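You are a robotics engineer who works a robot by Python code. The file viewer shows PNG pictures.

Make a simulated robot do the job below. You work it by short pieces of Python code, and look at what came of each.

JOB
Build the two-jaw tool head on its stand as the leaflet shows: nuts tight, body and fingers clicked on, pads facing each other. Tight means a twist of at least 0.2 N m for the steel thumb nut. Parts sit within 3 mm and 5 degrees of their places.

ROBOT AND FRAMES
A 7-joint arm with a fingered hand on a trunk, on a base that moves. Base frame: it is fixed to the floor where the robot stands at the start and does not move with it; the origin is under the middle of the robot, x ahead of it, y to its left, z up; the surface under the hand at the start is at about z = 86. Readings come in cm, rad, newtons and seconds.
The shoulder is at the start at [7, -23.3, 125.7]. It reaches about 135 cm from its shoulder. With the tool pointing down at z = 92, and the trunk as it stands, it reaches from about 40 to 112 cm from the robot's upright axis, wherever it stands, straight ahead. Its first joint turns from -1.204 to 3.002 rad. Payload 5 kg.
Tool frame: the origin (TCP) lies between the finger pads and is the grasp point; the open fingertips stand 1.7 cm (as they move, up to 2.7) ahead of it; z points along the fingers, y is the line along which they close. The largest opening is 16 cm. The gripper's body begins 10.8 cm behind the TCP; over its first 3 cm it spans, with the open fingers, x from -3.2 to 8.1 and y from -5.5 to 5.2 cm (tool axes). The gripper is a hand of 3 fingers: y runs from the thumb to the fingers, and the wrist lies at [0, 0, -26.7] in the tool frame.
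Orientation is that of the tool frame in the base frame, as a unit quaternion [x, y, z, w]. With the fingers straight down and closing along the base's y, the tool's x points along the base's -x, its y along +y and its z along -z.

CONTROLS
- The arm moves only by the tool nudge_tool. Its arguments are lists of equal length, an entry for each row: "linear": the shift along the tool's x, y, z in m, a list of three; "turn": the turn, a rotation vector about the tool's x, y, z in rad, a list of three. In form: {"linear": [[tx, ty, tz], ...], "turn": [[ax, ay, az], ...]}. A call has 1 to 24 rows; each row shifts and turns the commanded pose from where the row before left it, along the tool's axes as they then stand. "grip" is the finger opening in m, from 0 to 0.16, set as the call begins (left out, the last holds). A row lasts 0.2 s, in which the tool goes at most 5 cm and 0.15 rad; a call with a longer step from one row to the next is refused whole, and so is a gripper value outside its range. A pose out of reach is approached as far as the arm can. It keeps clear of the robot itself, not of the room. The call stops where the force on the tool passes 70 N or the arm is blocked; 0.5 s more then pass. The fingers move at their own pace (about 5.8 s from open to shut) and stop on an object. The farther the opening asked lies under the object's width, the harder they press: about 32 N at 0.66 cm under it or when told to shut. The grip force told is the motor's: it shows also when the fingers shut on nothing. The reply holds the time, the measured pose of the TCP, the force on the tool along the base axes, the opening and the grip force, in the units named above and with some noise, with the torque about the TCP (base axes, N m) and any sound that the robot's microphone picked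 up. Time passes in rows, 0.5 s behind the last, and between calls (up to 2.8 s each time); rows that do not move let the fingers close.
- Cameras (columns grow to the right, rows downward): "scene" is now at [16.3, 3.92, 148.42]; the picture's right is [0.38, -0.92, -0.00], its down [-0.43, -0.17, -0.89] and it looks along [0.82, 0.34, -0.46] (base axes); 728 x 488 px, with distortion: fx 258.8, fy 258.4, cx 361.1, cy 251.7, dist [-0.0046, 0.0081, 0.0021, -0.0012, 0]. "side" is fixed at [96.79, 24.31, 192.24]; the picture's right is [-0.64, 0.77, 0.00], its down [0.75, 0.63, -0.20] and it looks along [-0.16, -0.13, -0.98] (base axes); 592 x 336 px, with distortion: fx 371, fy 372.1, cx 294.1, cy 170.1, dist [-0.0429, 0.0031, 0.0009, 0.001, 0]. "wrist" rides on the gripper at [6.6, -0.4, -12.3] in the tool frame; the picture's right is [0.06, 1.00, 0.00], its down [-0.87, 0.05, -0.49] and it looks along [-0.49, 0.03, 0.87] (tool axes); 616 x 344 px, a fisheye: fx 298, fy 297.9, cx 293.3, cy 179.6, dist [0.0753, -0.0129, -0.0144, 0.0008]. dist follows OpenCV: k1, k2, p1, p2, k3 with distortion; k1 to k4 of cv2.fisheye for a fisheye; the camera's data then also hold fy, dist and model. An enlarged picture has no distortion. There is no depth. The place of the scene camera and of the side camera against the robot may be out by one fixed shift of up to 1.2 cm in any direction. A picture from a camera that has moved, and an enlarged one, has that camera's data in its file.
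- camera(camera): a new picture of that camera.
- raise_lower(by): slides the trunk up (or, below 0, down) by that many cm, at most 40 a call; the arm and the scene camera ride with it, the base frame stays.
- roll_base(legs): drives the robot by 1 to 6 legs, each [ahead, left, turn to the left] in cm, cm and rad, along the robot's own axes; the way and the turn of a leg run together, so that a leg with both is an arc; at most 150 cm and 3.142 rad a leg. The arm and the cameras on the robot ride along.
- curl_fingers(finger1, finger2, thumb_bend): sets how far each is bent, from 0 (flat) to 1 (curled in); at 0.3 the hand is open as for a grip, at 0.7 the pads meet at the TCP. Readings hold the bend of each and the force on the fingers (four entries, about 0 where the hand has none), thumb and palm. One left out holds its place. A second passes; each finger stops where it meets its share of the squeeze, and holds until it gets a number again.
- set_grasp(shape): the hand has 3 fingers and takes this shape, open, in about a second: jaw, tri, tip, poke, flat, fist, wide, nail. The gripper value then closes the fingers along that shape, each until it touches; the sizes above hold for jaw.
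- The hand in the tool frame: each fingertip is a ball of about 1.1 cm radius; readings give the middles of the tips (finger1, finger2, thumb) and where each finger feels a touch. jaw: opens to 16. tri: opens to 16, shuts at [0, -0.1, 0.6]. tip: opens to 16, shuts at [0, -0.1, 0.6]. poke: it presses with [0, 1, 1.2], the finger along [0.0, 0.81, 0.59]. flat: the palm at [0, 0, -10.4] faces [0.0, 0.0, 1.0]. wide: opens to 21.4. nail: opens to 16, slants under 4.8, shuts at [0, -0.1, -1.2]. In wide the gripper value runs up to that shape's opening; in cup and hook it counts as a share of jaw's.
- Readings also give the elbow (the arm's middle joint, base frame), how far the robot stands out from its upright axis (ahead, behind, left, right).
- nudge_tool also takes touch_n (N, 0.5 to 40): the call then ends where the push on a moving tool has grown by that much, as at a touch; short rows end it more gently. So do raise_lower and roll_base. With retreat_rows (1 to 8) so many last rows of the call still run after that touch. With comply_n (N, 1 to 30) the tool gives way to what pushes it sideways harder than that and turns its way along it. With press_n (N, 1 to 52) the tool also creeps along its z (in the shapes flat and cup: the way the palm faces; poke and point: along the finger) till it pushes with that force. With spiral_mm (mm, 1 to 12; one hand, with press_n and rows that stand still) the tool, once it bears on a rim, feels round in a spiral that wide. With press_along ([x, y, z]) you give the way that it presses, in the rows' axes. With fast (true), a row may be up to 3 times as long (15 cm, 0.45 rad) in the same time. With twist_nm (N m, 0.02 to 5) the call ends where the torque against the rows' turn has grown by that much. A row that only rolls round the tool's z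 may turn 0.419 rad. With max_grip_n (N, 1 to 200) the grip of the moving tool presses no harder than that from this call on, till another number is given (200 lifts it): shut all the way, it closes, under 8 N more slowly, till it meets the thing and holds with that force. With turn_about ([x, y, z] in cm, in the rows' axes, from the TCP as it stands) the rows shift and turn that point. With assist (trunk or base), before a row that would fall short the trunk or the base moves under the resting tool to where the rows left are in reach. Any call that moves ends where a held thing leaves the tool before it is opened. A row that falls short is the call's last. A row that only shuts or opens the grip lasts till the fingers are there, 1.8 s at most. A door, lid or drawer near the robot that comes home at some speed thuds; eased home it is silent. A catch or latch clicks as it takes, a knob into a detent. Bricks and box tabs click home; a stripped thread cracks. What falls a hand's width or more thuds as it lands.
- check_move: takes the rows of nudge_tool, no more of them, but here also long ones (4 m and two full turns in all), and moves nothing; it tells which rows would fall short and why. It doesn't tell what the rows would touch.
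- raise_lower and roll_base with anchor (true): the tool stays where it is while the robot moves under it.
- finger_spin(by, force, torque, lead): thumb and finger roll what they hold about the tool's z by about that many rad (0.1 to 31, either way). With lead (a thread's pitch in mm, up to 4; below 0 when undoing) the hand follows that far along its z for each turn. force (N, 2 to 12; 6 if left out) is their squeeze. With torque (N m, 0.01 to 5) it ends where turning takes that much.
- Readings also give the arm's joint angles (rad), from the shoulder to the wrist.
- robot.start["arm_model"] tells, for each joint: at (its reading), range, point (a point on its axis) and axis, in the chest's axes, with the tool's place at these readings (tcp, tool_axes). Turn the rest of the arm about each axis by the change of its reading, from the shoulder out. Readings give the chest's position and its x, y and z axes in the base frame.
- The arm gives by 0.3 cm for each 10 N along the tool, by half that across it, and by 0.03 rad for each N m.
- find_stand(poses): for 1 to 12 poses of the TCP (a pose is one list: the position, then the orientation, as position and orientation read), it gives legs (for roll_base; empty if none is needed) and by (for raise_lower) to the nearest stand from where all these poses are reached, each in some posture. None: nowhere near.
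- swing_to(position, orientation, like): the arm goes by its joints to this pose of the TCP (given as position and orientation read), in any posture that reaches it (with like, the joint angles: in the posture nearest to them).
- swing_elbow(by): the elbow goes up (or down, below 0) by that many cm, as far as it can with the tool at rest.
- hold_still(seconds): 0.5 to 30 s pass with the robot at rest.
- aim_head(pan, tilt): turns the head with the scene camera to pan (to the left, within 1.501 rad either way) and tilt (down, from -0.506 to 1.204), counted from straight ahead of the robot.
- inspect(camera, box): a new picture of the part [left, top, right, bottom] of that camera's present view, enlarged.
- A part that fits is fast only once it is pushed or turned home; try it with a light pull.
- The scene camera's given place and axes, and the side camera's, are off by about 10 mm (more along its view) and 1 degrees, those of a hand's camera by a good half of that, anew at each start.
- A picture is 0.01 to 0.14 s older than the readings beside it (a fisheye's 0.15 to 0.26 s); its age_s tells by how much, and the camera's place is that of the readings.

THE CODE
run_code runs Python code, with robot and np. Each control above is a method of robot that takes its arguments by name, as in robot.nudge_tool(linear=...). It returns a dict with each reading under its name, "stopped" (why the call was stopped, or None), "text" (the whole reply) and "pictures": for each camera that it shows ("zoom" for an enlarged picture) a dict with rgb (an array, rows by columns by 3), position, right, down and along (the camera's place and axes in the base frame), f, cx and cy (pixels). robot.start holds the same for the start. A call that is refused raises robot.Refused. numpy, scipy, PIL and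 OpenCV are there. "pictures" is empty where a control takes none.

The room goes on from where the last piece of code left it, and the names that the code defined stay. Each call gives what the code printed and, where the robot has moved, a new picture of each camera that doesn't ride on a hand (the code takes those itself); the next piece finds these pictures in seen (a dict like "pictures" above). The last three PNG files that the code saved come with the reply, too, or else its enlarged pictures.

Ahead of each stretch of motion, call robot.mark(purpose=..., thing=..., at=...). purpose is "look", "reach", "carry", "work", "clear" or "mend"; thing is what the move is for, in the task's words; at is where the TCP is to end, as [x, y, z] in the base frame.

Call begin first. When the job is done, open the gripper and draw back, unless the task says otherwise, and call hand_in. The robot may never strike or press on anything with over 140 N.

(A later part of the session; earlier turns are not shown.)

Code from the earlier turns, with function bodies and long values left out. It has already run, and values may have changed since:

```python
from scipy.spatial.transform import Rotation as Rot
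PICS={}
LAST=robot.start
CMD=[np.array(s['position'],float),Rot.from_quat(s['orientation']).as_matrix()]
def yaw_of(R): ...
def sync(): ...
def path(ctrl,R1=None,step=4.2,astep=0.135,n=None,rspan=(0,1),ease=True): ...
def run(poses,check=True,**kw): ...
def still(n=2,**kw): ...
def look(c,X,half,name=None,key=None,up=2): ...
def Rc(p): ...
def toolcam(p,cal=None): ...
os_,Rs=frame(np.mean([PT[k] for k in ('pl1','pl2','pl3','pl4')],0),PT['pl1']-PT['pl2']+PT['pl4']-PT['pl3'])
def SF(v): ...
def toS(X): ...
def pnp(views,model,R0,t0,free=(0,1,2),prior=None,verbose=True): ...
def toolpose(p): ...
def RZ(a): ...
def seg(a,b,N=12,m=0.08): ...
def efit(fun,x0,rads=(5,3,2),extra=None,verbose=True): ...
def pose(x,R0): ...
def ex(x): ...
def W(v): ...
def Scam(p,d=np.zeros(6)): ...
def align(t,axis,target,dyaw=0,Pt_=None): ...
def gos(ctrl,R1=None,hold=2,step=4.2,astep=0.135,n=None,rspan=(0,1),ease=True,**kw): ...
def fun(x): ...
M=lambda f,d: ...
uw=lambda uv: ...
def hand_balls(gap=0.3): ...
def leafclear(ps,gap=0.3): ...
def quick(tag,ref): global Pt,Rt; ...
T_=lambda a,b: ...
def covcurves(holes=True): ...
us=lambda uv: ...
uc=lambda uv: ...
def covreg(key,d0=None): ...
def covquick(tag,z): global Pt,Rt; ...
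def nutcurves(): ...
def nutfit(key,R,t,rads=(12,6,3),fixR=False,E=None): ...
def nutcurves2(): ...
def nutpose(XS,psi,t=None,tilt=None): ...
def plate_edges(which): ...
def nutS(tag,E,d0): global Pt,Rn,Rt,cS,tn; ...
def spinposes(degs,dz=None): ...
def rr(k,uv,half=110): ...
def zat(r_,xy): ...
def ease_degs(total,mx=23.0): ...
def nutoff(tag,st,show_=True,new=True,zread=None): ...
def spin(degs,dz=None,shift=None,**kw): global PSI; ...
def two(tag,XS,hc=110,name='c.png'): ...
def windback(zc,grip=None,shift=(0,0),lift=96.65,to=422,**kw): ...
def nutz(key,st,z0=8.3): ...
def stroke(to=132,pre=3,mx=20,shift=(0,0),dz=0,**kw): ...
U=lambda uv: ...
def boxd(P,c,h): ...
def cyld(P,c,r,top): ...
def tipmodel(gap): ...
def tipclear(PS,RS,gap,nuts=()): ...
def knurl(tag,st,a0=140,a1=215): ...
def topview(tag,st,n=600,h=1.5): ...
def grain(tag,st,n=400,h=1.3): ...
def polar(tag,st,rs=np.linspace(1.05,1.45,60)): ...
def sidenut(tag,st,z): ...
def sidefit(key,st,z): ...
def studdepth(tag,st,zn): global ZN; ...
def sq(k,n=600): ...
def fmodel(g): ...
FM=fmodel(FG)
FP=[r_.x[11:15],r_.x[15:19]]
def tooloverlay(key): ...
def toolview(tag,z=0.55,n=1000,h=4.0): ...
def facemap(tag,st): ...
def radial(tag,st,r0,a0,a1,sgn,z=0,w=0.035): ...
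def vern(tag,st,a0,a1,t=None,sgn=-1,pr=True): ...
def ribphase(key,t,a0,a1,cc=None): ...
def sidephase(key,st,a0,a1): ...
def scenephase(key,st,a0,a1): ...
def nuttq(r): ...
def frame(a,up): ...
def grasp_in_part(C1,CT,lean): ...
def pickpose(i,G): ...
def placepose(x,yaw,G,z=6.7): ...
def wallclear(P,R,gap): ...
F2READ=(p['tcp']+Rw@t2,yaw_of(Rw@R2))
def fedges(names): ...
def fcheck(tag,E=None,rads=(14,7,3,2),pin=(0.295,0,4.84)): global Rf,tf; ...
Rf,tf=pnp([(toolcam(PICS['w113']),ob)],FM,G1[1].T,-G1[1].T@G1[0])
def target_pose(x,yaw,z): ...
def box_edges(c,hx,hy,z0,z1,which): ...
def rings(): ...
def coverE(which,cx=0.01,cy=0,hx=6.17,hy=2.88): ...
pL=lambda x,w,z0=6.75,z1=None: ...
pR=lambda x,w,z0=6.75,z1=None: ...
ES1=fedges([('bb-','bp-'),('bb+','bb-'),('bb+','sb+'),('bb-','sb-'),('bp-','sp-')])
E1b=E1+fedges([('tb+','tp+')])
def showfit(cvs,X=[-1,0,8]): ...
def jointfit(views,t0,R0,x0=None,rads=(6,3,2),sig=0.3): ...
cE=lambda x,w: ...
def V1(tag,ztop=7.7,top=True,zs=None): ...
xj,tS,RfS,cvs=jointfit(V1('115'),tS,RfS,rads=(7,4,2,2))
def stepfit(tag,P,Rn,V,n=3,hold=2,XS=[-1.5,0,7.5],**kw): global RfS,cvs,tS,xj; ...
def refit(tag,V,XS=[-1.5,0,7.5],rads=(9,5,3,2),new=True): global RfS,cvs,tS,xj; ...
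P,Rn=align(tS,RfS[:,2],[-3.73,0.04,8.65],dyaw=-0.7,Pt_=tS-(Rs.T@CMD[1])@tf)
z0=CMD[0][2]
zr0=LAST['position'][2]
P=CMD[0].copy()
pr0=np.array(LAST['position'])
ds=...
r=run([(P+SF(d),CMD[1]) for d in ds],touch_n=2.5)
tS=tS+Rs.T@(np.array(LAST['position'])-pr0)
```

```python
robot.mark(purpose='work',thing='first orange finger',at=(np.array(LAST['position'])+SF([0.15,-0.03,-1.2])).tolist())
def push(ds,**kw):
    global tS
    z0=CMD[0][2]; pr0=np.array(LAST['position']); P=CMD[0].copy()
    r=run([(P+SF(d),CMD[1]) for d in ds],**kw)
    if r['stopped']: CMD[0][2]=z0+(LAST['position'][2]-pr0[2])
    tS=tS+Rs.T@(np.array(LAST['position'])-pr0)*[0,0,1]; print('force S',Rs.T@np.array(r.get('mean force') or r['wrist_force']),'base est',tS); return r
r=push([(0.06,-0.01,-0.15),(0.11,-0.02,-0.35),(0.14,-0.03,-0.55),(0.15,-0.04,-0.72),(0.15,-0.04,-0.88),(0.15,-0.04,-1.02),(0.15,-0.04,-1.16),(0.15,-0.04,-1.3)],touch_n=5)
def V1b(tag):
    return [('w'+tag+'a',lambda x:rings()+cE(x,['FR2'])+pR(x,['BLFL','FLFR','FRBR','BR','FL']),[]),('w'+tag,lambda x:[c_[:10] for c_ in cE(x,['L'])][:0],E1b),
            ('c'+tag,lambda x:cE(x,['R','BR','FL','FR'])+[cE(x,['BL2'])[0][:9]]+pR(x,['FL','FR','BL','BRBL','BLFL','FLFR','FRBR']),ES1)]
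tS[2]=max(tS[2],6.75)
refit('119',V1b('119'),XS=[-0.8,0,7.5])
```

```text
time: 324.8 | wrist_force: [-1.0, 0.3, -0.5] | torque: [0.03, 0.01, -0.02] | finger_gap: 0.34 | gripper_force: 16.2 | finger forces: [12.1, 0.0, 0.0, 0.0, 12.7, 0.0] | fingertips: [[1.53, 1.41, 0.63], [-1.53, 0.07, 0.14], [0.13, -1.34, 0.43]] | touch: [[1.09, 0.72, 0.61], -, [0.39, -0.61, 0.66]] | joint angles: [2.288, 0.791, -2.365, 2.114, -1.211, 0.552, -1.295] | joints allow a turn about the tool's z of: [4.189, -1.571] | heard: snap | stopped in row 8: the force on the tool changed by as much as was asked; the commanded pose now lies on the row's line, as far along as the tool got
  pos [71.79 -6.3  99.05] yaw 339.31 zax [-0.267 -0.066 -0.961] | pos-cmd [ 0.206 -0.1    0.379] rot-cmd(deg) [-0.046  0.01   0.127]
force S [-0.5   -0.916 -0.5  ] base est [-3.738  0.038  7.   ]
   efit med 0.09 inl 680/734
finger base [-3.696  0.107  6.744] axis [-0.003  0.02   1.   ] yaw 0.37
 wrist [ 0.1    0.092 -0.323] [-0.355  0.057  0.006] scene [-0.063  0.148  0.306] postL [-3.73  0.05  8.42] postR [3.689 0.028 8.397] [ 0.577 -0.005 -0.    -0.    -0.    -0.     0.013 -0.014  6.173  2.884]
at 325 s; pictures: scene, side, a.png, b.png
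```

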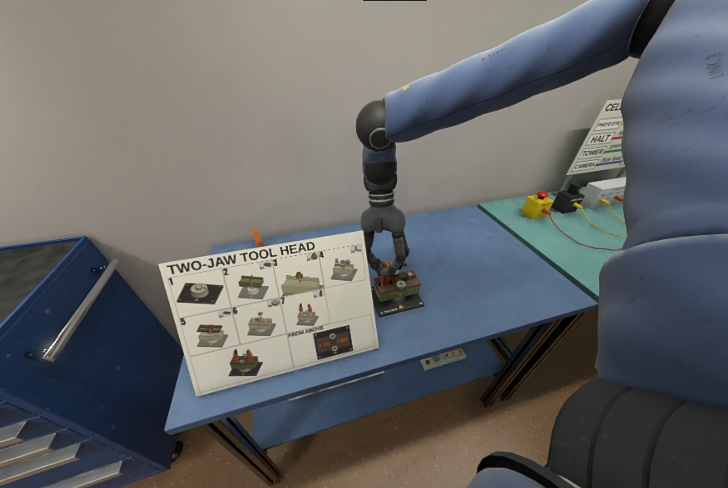

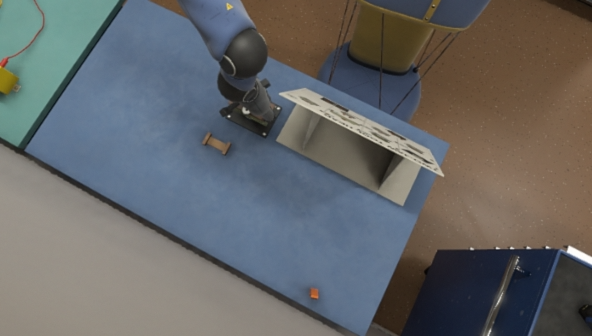

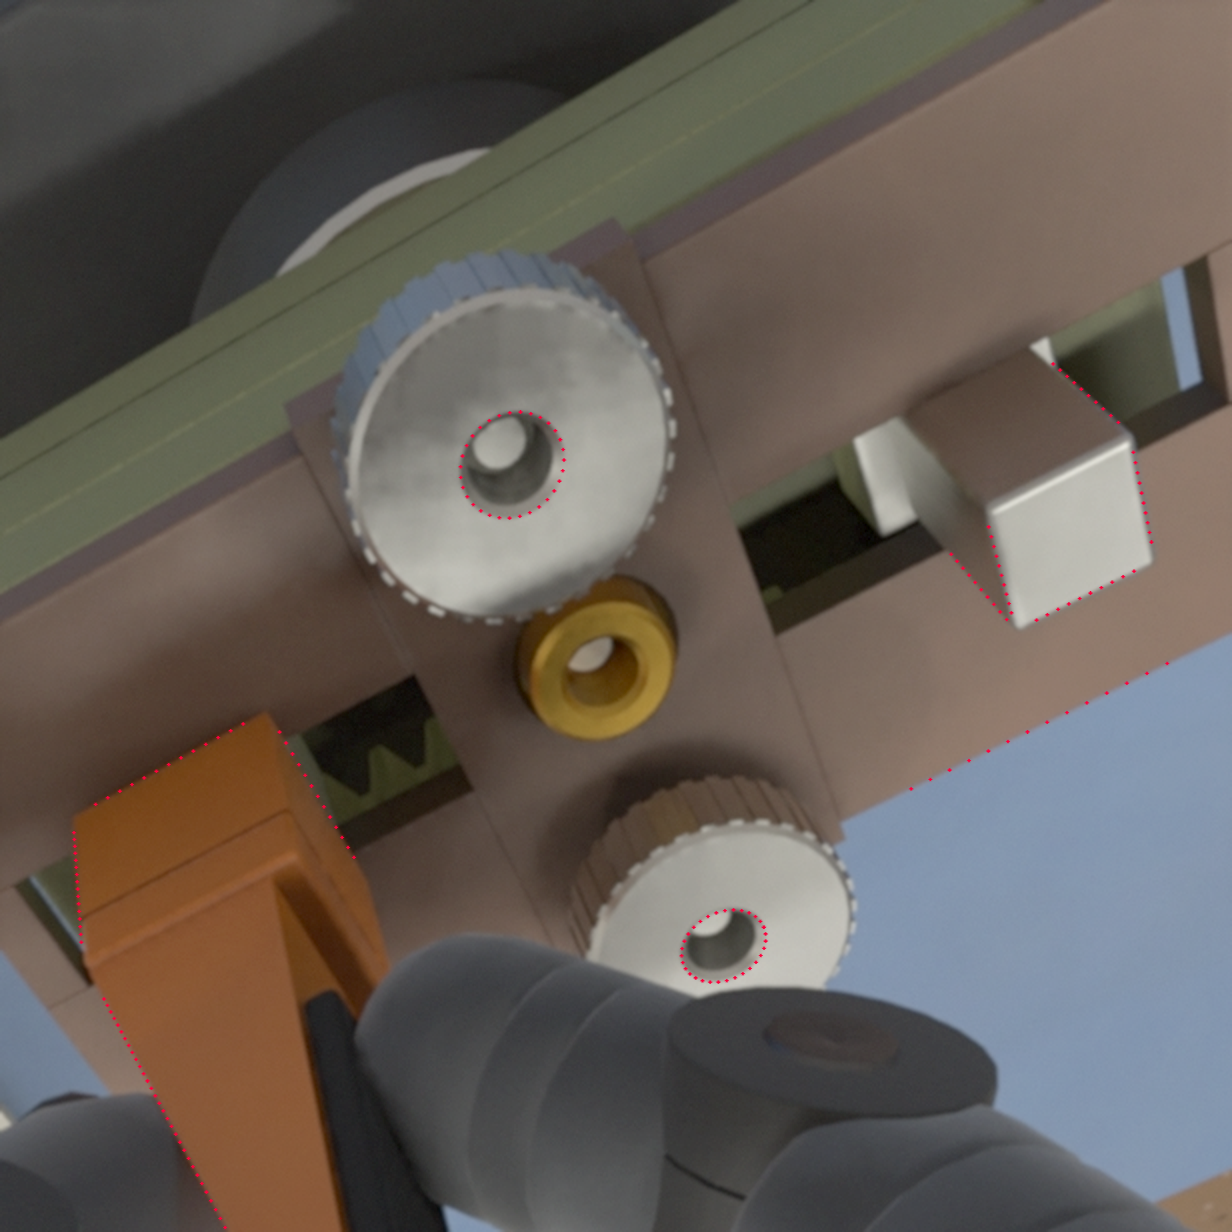

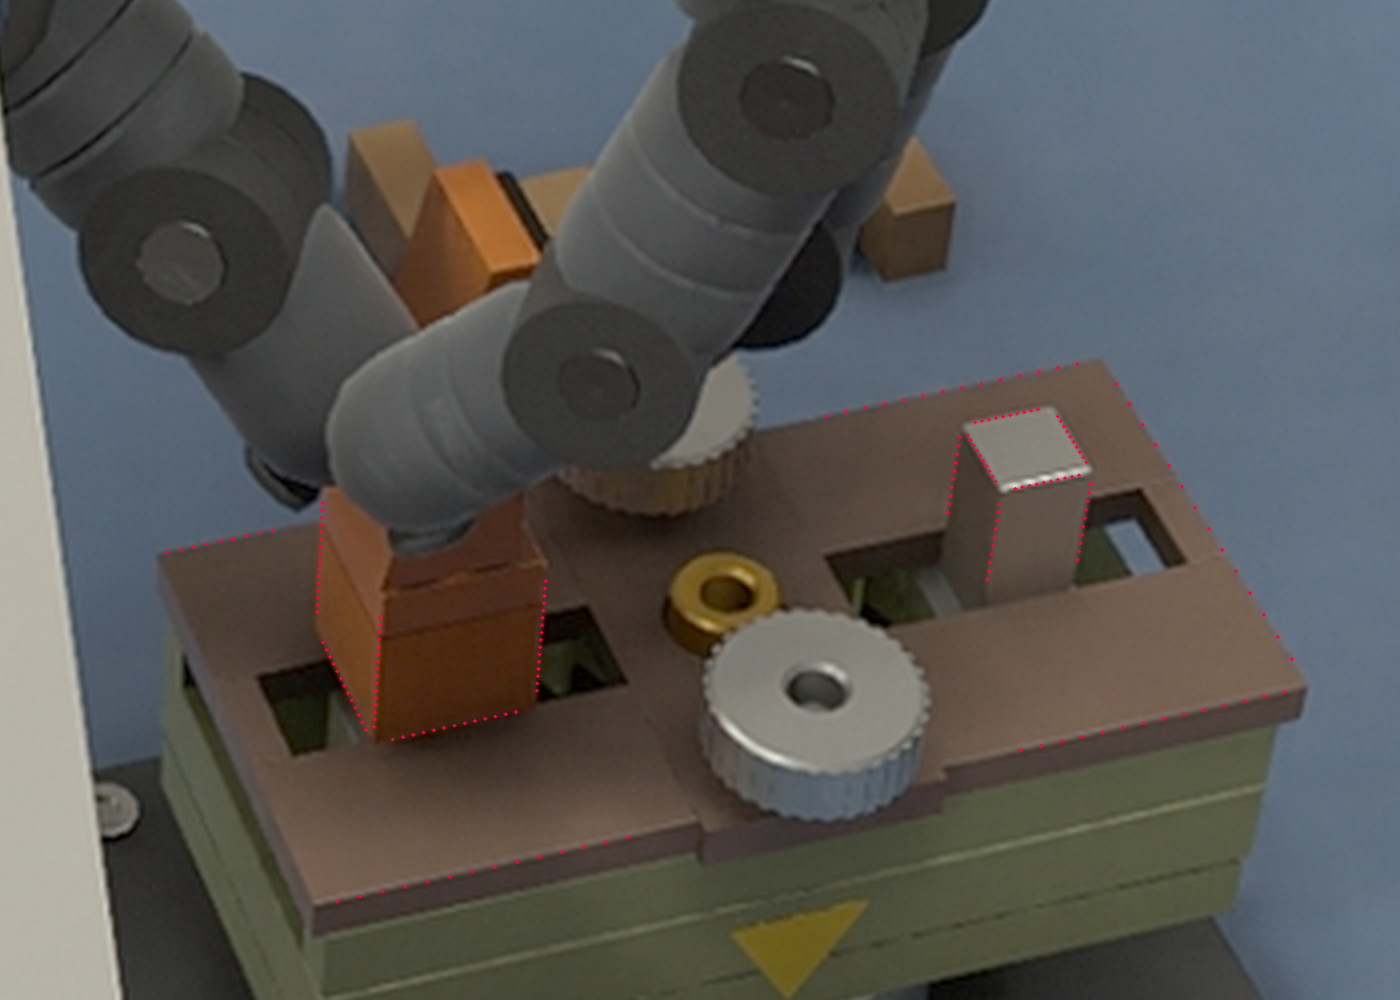

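```python
r=push([(0,0,h) for h in (0.06,0.12,0.17,0.22,0.27,0.32,0.37)],touch_n=2.5)
tS[2]=6.78
refit('120',V1b('120'),XS=[-0.8,0,7.5])
```

```text
time: 326.0 | wrist_force: [-0.1, -0.2, 1.0] | torque: [0.04, 0.0, -0.01] | finger_gap: 0.31 | gripper_force: 16.1 | finger forces: [11.9, 0.0, 0.0, 0.0, 12.4, 0.0] | fingertips: [[1.53, 1.46, 0.77], [-1.53, 0.07, 0.14], [0.13, -1.34, 0.43]] | touch: [[1.11, 0.83, 0.55], -, [0.42, -0.62, 0.58]] | joint angles: [2.288, 0.792, -2.363, 2.115, -1.211, 0.552, -1.295] | joints allow a turn about the tool's z of: [4.189, -1.571] | stopped in row 4: the force on the tool changed by as much as was asked; the commanded pose now lies on the row's line, as far along as the tool got
  pos [71.74 -6.34 99.06] yaw 339.32 zax [-0.265 -0.067 -0.962] | pos-cmd [ 0.156 -0.14  -0.411] rot-cmd(deg) [-0.066 -0.101  0.134]
force S [ 0.175 -0.139  1.   ] base est [-3.696  0.107  6.754]
   efit med 0.09 inl 679/734
finger base [-3.677  0.102  6.744] axis [-0.004  0.007  1.   ] yaw 0.40
 wrist [ 0.094  0.091 -0.304] [-0.363  0.08   0.005] scene [-0.068  0.152  0.284] postL [-3.73  0.05  8.42] postR [3.689 0.03  8.397] [ 0.578 -0.005 -0.    -0.    -0.     0.     0.013 -0.012  6.173  2.885]
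at 326 s; pictures: scene, side, a.png, b.png
```

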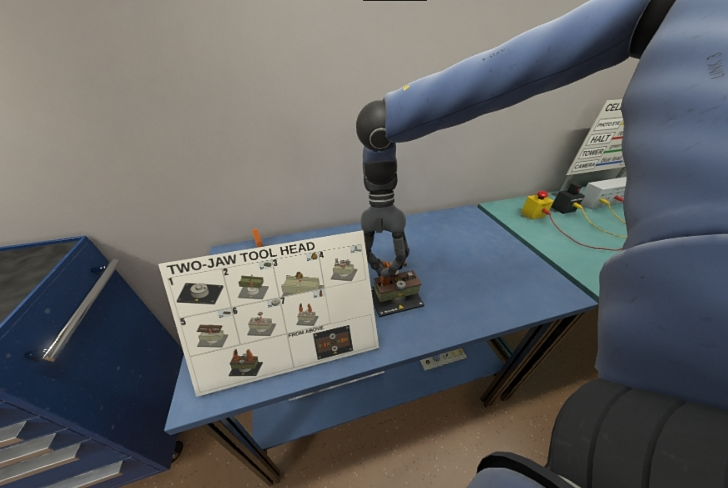

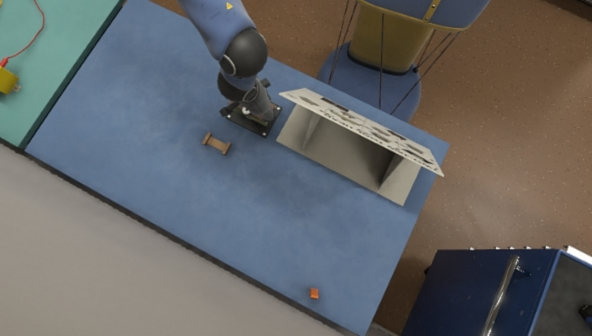

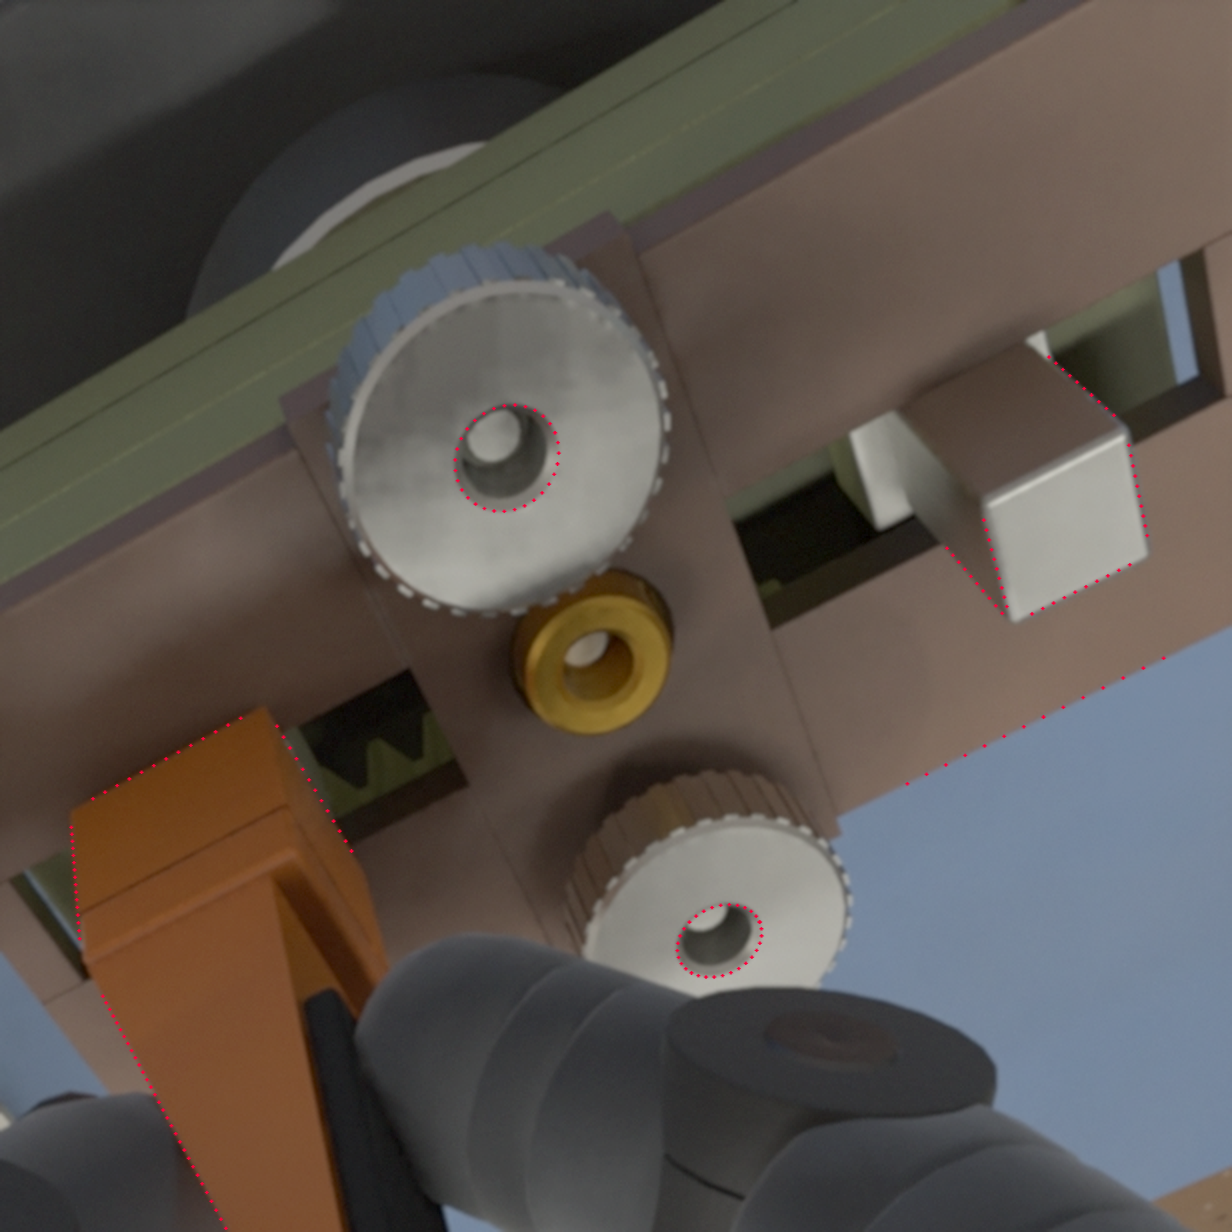

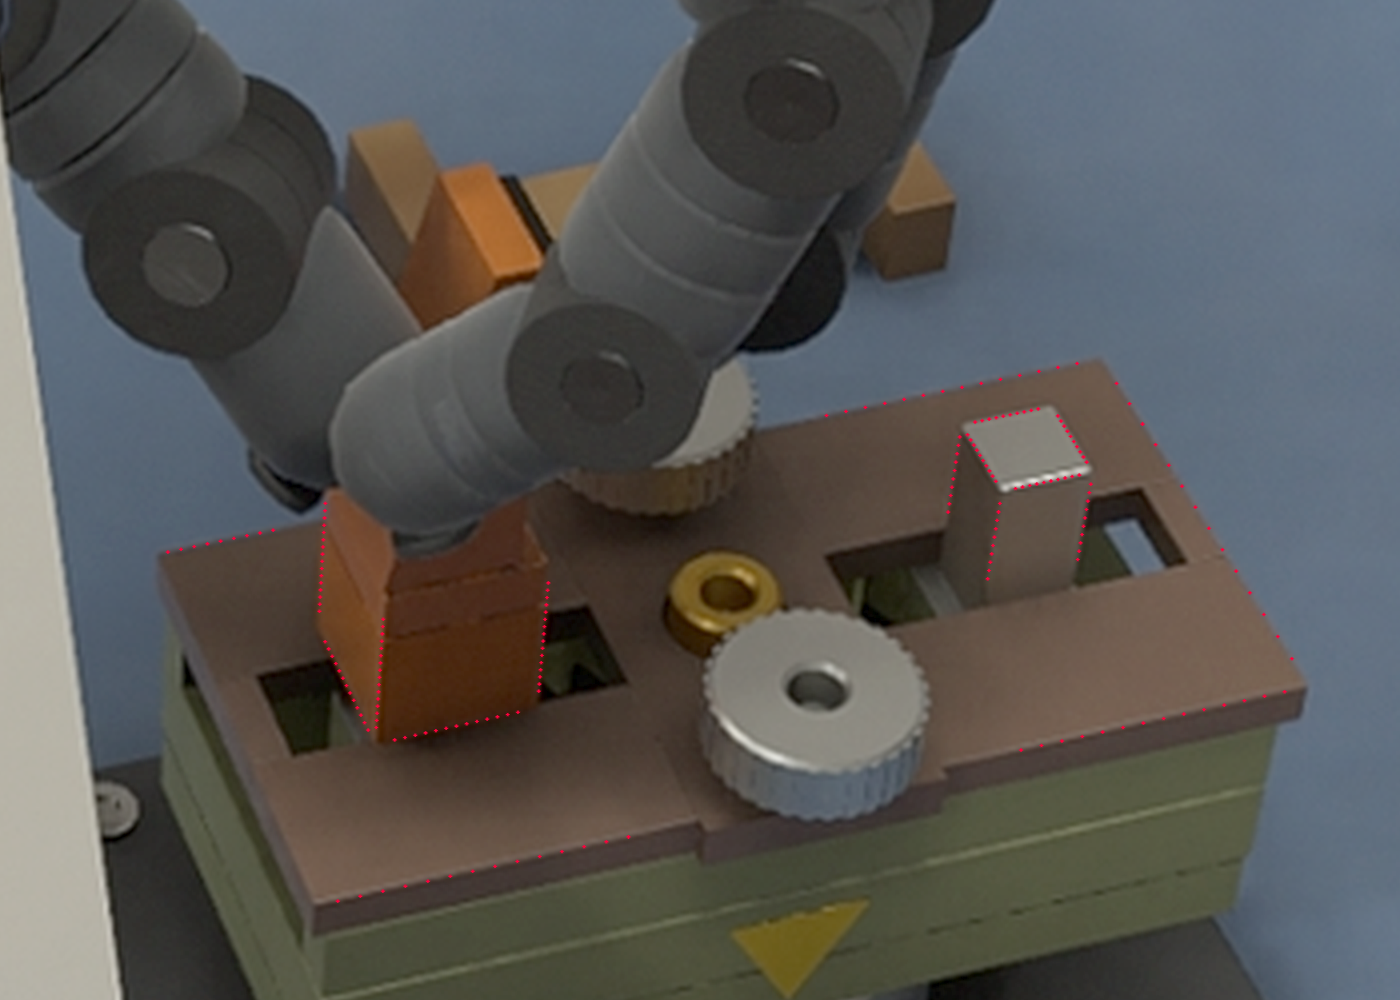

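```python
robot.mark(purpose='clear',thing='first orange finger',at=(np.array(LAST['position'])+[0,0,4]).tolist())
r=still(4,grip=0.028)
refit('121',V1b('121'),XS=[-0.8,0,7.5])
PSr,RSr=toS(LAST['position']),Rs.T@Rot.from_quat(LAST['orientation']).as_matrix()
print([PSr+RSr@q for q in np.array(LAST['fingertips'])])
```

```text
time: 327.8 | wrist_force: [0.1, -0.5, -0.5] | mean force: [-0.12, -0.15, 0.04] | torque: [0.05, -0.02, 0.0] | finger_gap: 2.78 | gripper_force: 0.0 | finger forces: [0.0, 0.0, 0.1, 0.0, 0.0, 0.0] | fingertips: [[1.5, 2.49, 0.61], [-1.5, 2.45, 0.53], [-0.02, -2.6, 0.45]] | joint angles: [2.288, 0.792, -2.363, 2.115, -1.213, 0.552, -1.295] | joints allow a turn about the tool's z of: [4.189, -1.571]
  pos [71.75 -6.33 99.07] yaw 339.31 zax [-0.265 -0.069 -0.962] | pos-cmd [ 0.166 -0.13  -0.041] rot-cmd(deg) [-0.178 -0.082  0.148]
   efit med 0.09 inl 675/734
finger base [-3.675  0.086  6.721] axis [ 0.004 -0.005  1.   ] yaw 0.20
 wrist [ 0.108  0.039 -0.285] [-0.16   0.109 -0.014] scene [-0.062  0.142  0.362] postL [-3.73  0.05  8.42] postR [3.683 0.037 8.401] [ 0.578 -0.005 -0.    -0.    -0.    -0.     0.01   0.002  6.17   2.881]
[array([-1.09 , -0.636, 11.806]), array([-2.7  , -3.055, 12.557]), array([-6.221,  0.717, 11.522])]
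at 328 s; pictures: scene, side, a.png, b.png
```

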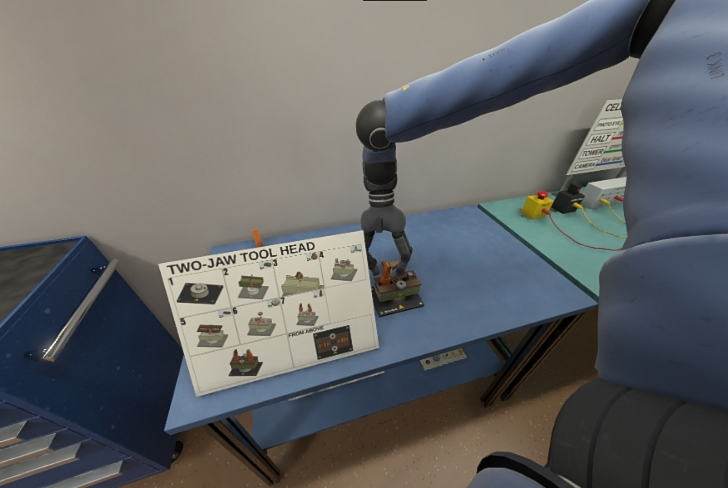

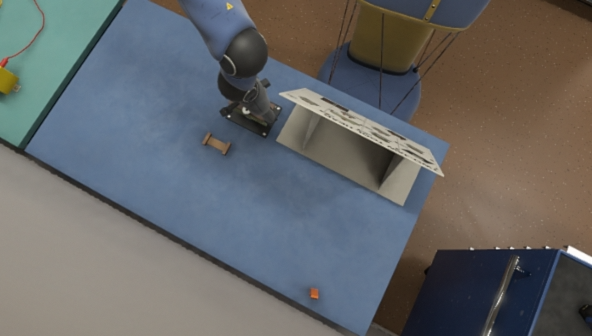

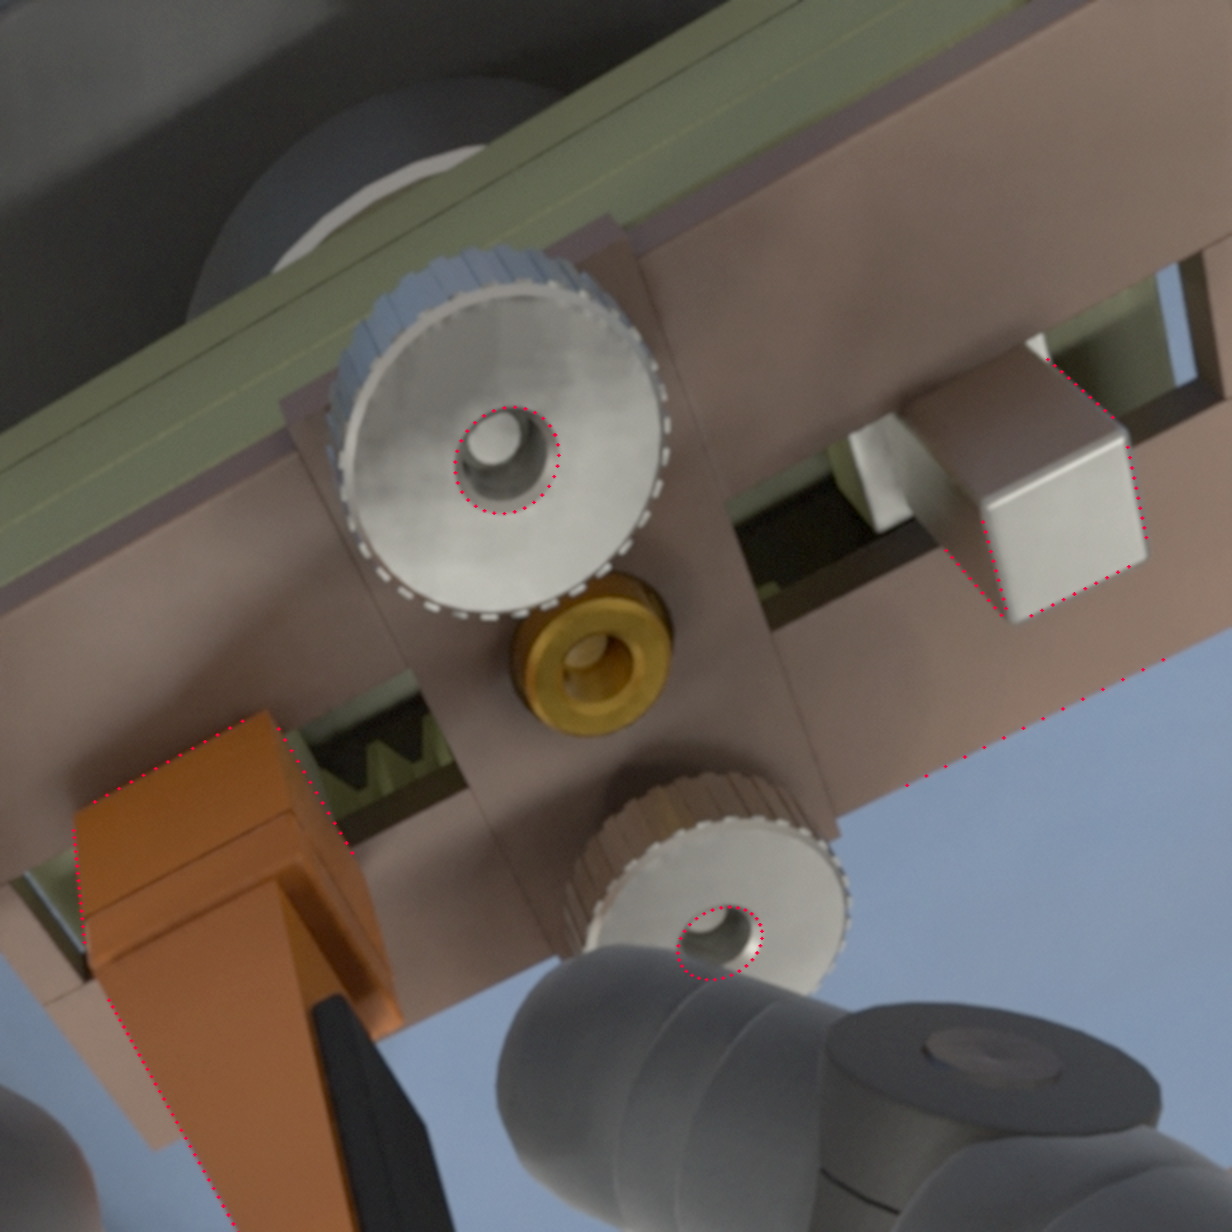

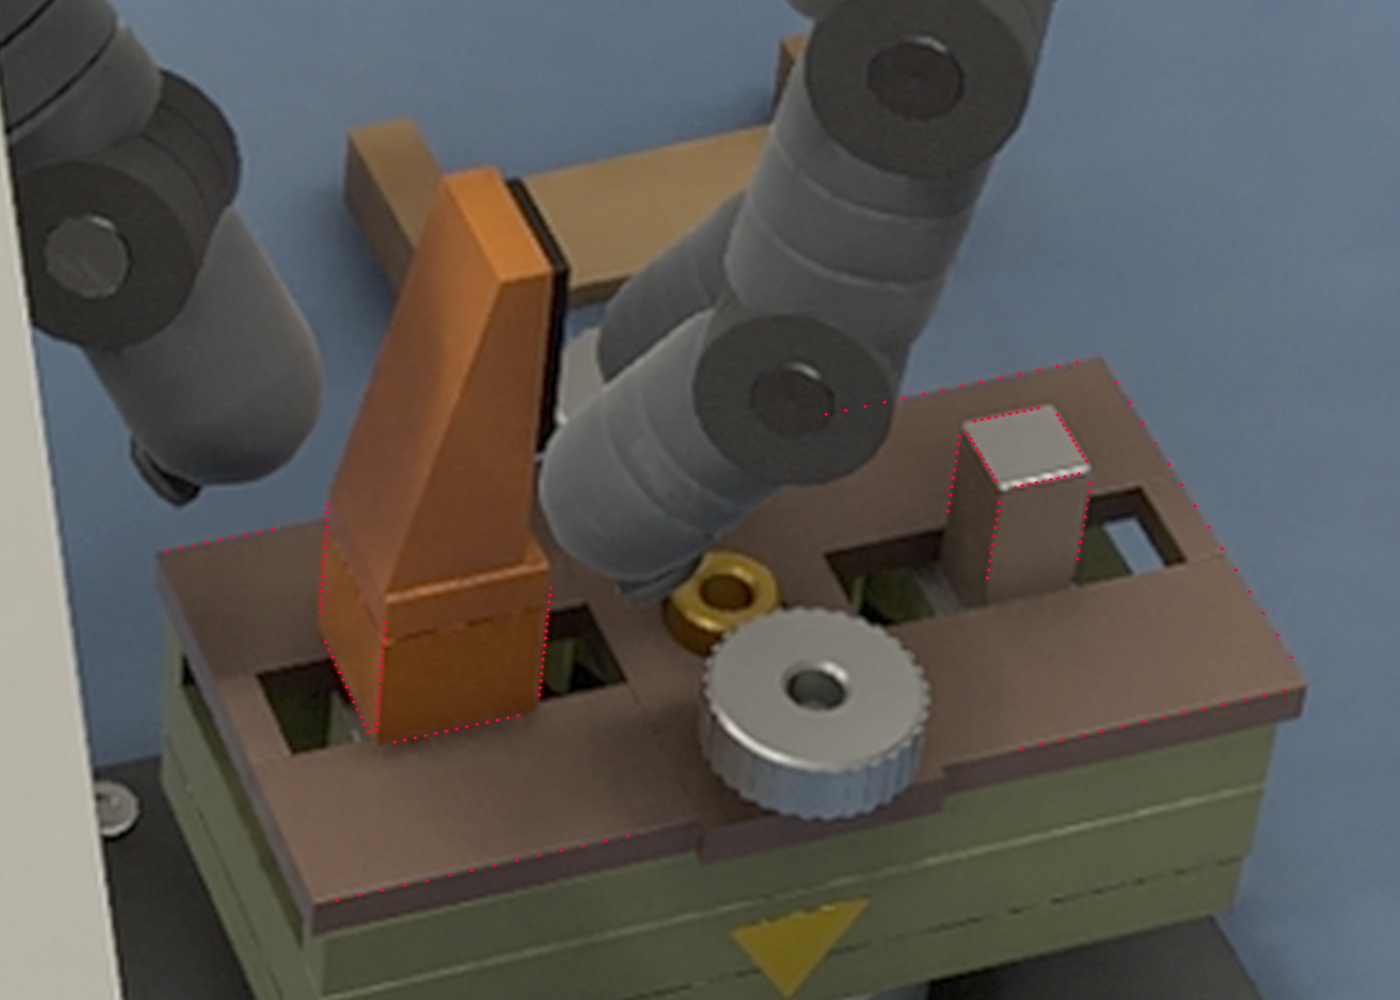

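```python
G2=grasp_in_part([0.12,1.73,3.88],[0.12,-1.73,3.92],12)
FP[1]=np.r_[F2READ[0],F2READ[1]]; X2=FP[1][:3].copy(); PK2=pickpose(1,G2); H2=PK2[0]+[0,0,4.0]
sync()
ps=path([CMD[0]+SF([0.3,-0.3,7.5]),W([-1.5,9,19]),W([-12,24,17]),H2+[-3,-3,6.5],H2],PK2[1],step=4.4,astep=0.146,rspan=(0.1,0.93))
def dense(ps,k=5):
    a=[(CMD[0],CMD[1])]+list(ps); o=[]
    for (P0,R0),(P1,R1) in zip(a[:-1],a[1:]):
        w=Rot.from_matrix(R1@R0.T).as_rotvec()
        o+=[(P0+(P1-P0)*s,Rot.from_rotvec(w*s).as_matrix()@R0) for s in np.arange(1,k+1)/k]
    return o
def f1clear(P,R,gap):
    PS,RS=toS(P),Rs.T@R; d=9
    for n_,(A,N) in tipmodel(gap).items():
        d=min(d,boxd(A@RS.T+PS,np.array([-3.4,0.08,11.6]),np.array([.72,.9,2.05])).min()-1.1,boxd(N@RS.T+PS,np.array([-3.4,0.08,11.6]),np.array([.72,.9,2.05])).min())
    return d
D=dense(ps); cl=(leafclear(D,4),min(wallclear(*p_,4) for p_ in D),min(f1clear(*p_,2.8) for p_ in D))
print(len(ps),cl,PK2[0],yaw_of(PK2[1])); print(np.array([toS(p_[0]) for p_ in ps[:6]]),np.array([p_[0]-H2 for p_ in ps[-4:]]))
```

```text
23 (np.float64(1.370871127081597), np.float64(1.3678891452135842), np.float64(0.48212751251882247)) [102.915  36.526  90.598] 182.93439028296115
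[[-3.917 -0.443 14.095]
 [-3.576  0.314 17.466]
 [-2.902  2.83  19.383]
 [-2.413  5.677 19.282]
 [-2.76   8.538 18.983]
 [-3.713 11.261 18.667]] [[-2.858 -5.27   5.031]
 [-1.891 -2.944  3.59 ]
 [-0.673 -0.806  1.395]
 [ 0.     0.     0.   ]]
at 328 s; pictures: none, as the robot has not moved
```

```python
robot.mark(purpose='reach',thing='second orange finger',at=PK2[0].tolist())
r=run(ps+[ps[-1]],grip=0.04); print(r['elbow'])
look('wrist',X2+[0,0,4],85,None,'w122'); look('side',X2+[0,0,10],70,'c.png','s122'); look('wrist',X2+[0,0,4],85,'a.png','w122');
```

```text
time: 332.9 | wrist_force: [0.4, 0.5, 0.0] | torque: [-0.01, 0.02, 0.01] | finger_gap: 3.92 | gripper_force: 0.0 | finger forces: [0.0, 0.1, 0.0, 0.0, 0.1, 0.0] | fingertips: [[1.53, 3.07, 0.56], [-1.52, 2.97, 0.58], [0.03, -3.24, 0.46]] | joint angles: [1.792, 0.216, -1.932, 1.131, -1.178, 0.215, 1.243] | joints allow a turn about the tool's z of: [1.92, -4.538]
  pos [102.84  36.66  94.65] yaw 183.23 zax [ 0.156  0.153 -0.976] | pos-cmd [-0.075  0.134  0.052] rot-cmd(deg) [ 0.101 -0.131  0.312]
[75.7, -6.09, 136.58]
at 333 s; pictures: scene, side, c.png, a.png
```

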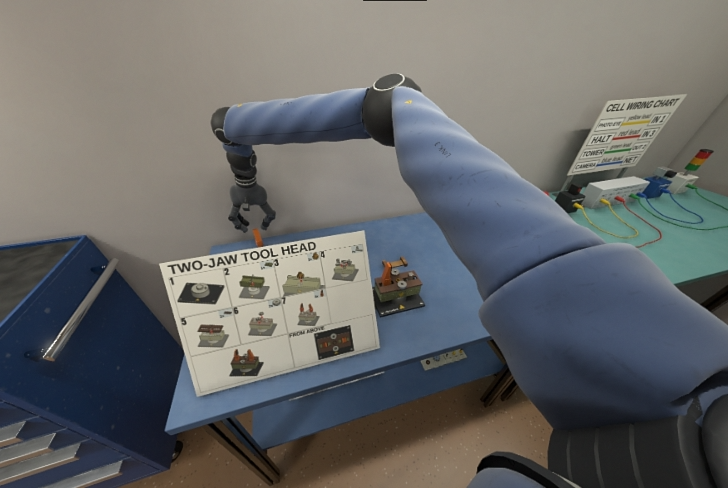

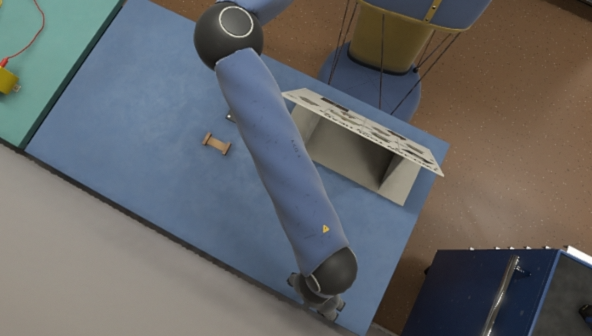

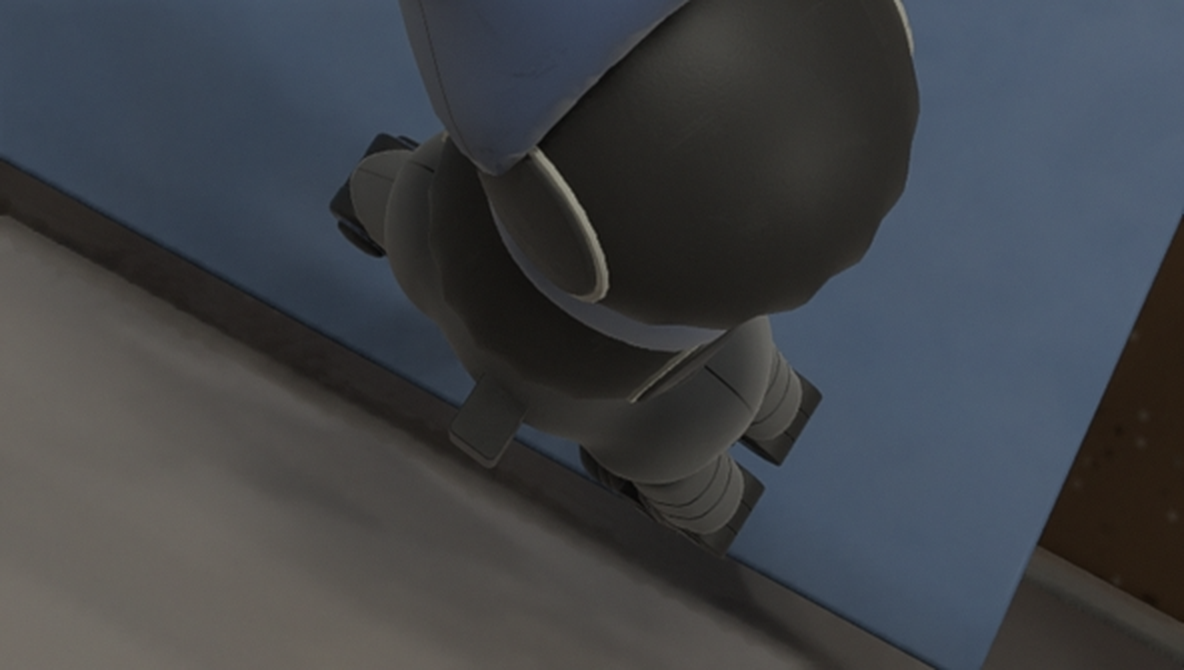

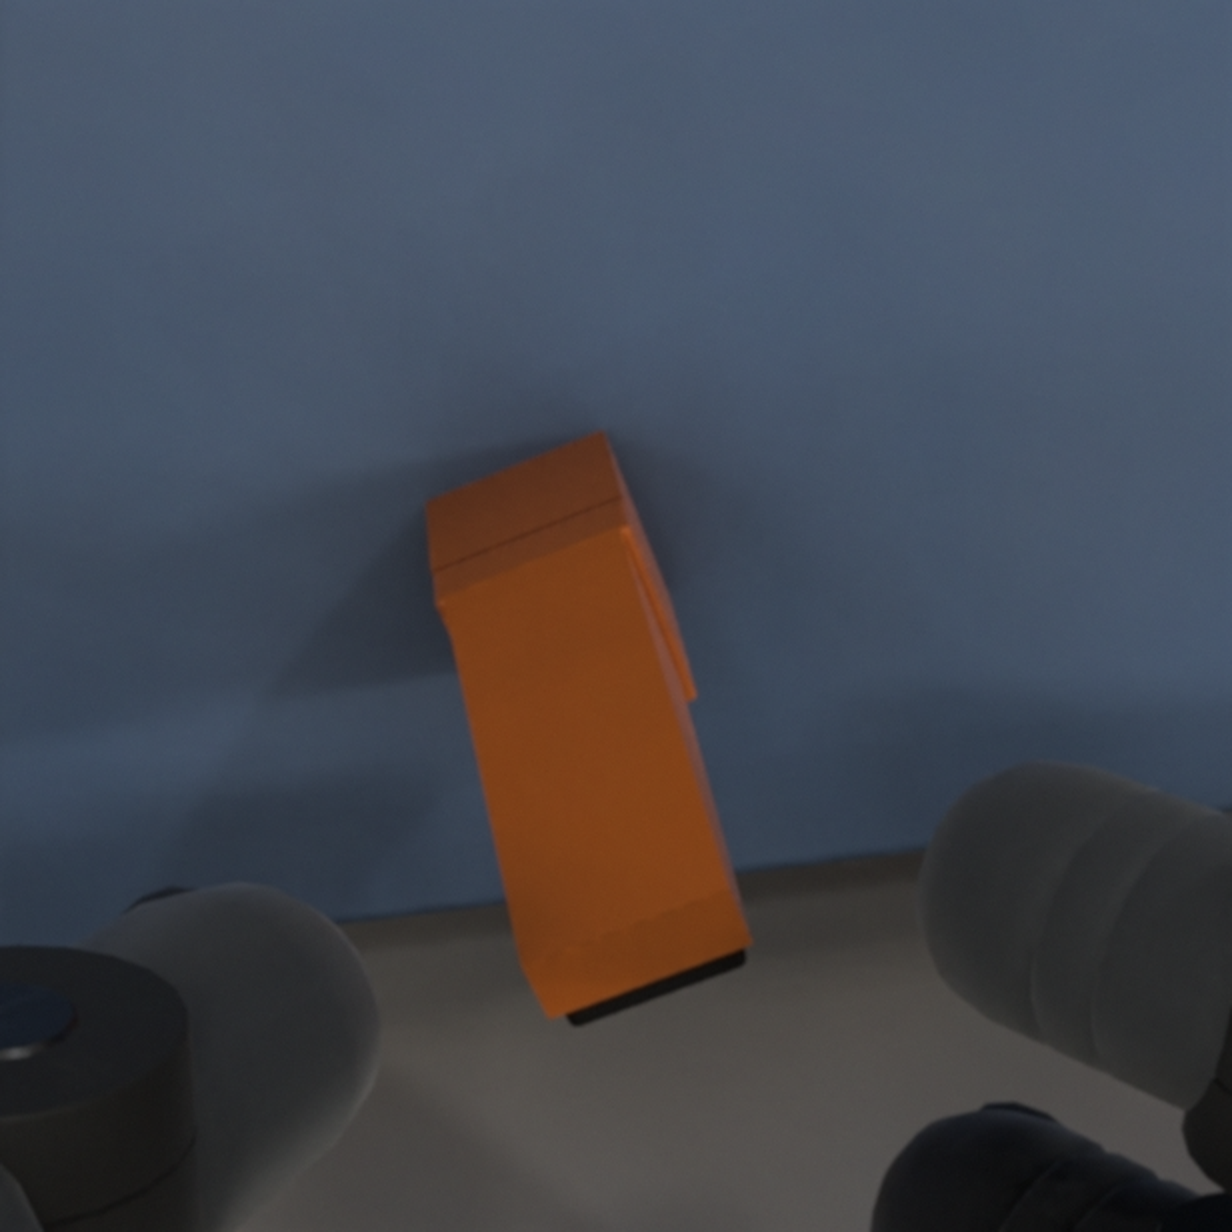

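```python
ob={'bb-':(425,503),'bb+':(603,430),'sb-':(437,608),'sb+':(626,527),'sp+':(698,697),'tb-':(521,963),'tb+':(733,888),'tp-':(547,1020),'tp+':(753,944),'pt-':(574,1027),'pt+':(747,962)}
p=PICS['w122']; c=toolcam(p); Pw,Rw=toolpose(p)
R,t=pnp([(c,ob)],FM,Rw.T@RZ(FP[1][3]),Rw.T@(X2-p['tcp']),free=(2,)); print('reading terms',p['tcp']+Rw@t,yaw_of(Rw@R))
E2=fedges([('bb-','bb+'),('bb-','sb-'),('tb-','tp-'),('tp-','tp+'),('tb+','tp+'),('bb+','bp+')])+[seg(FM['rb-'],FM['tb-'],30,0.05)[5:],seg(FM['rp+'],FM['tp+'],30,0.05)[6:]]
assert np.linalg.norm(p['tcp']+Rw@t-X2)<0.5
Rn=CMD[1]@R@G2[1]; P=CMD[0]+CMD[1]@(t+R@G2[0])+[-0.12,0.06,0]; print(P-CMD[0])
r=gos([P],Rn,hold=2,step=1.1,grip=0.029)
Rf=G2[1].T; tf=-Rf@G2[0]; PIN2=(0.12,0,3.9)
fcheck('123',E2,rads=(12,6,3,2),pin=PIN2)
```

```text
rms 1.10 sd [0.01  0.003 0.025 0.003] t [ 1.874 -1.251  8.359] rot [-0.    -0.    -0.263]
reading terms [102.411  36.618  86.004] 28.24576611031471
[ 0.186  0.01  -4.099]
time: 334.5 | wrist_force: [0.3, -0.8, 0.8] | mean force: [0.07, -0.19, 0.01] | torque: [-0.02, 0.02, 0.01] | finger_gap: 2.98 | gripper_force: 0.0 | finger forces: [0.1, 0.0, 0.1, 0.0, 0.0, 0.0] | fingertips: [[1.46, 2.48, 0.63], [-1.51, 2.5, 0.59], [-0.03, -2.68, 0.55]] | joint angles: [1.751, 0.208, -1.951, 1.112, -1.14, 0.199, 1.246] | joints allow a turn about the tool's z of: [1.92, -4.538]
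  pos [103.05  36.82  90.44] yaw 182.68 zax [ 0.153  0.15  -0.977] | pos-cmd [-0.051  0.284 -0.06 ] rot-cmd(deg) [ 0.253 -0.072  0.243]
   efit med 0.21 inl 100/113
w123 [ 1.502 -0.773  4.189] [-0.342  0.113  0.06 ]
pinch in tool [ 0.76  -0.154  0.408] axis world [0.    0.004 1.   ] yaw 28.33673305175242
touch in part []
at 335 s; pictures: scene, side, a.png
```

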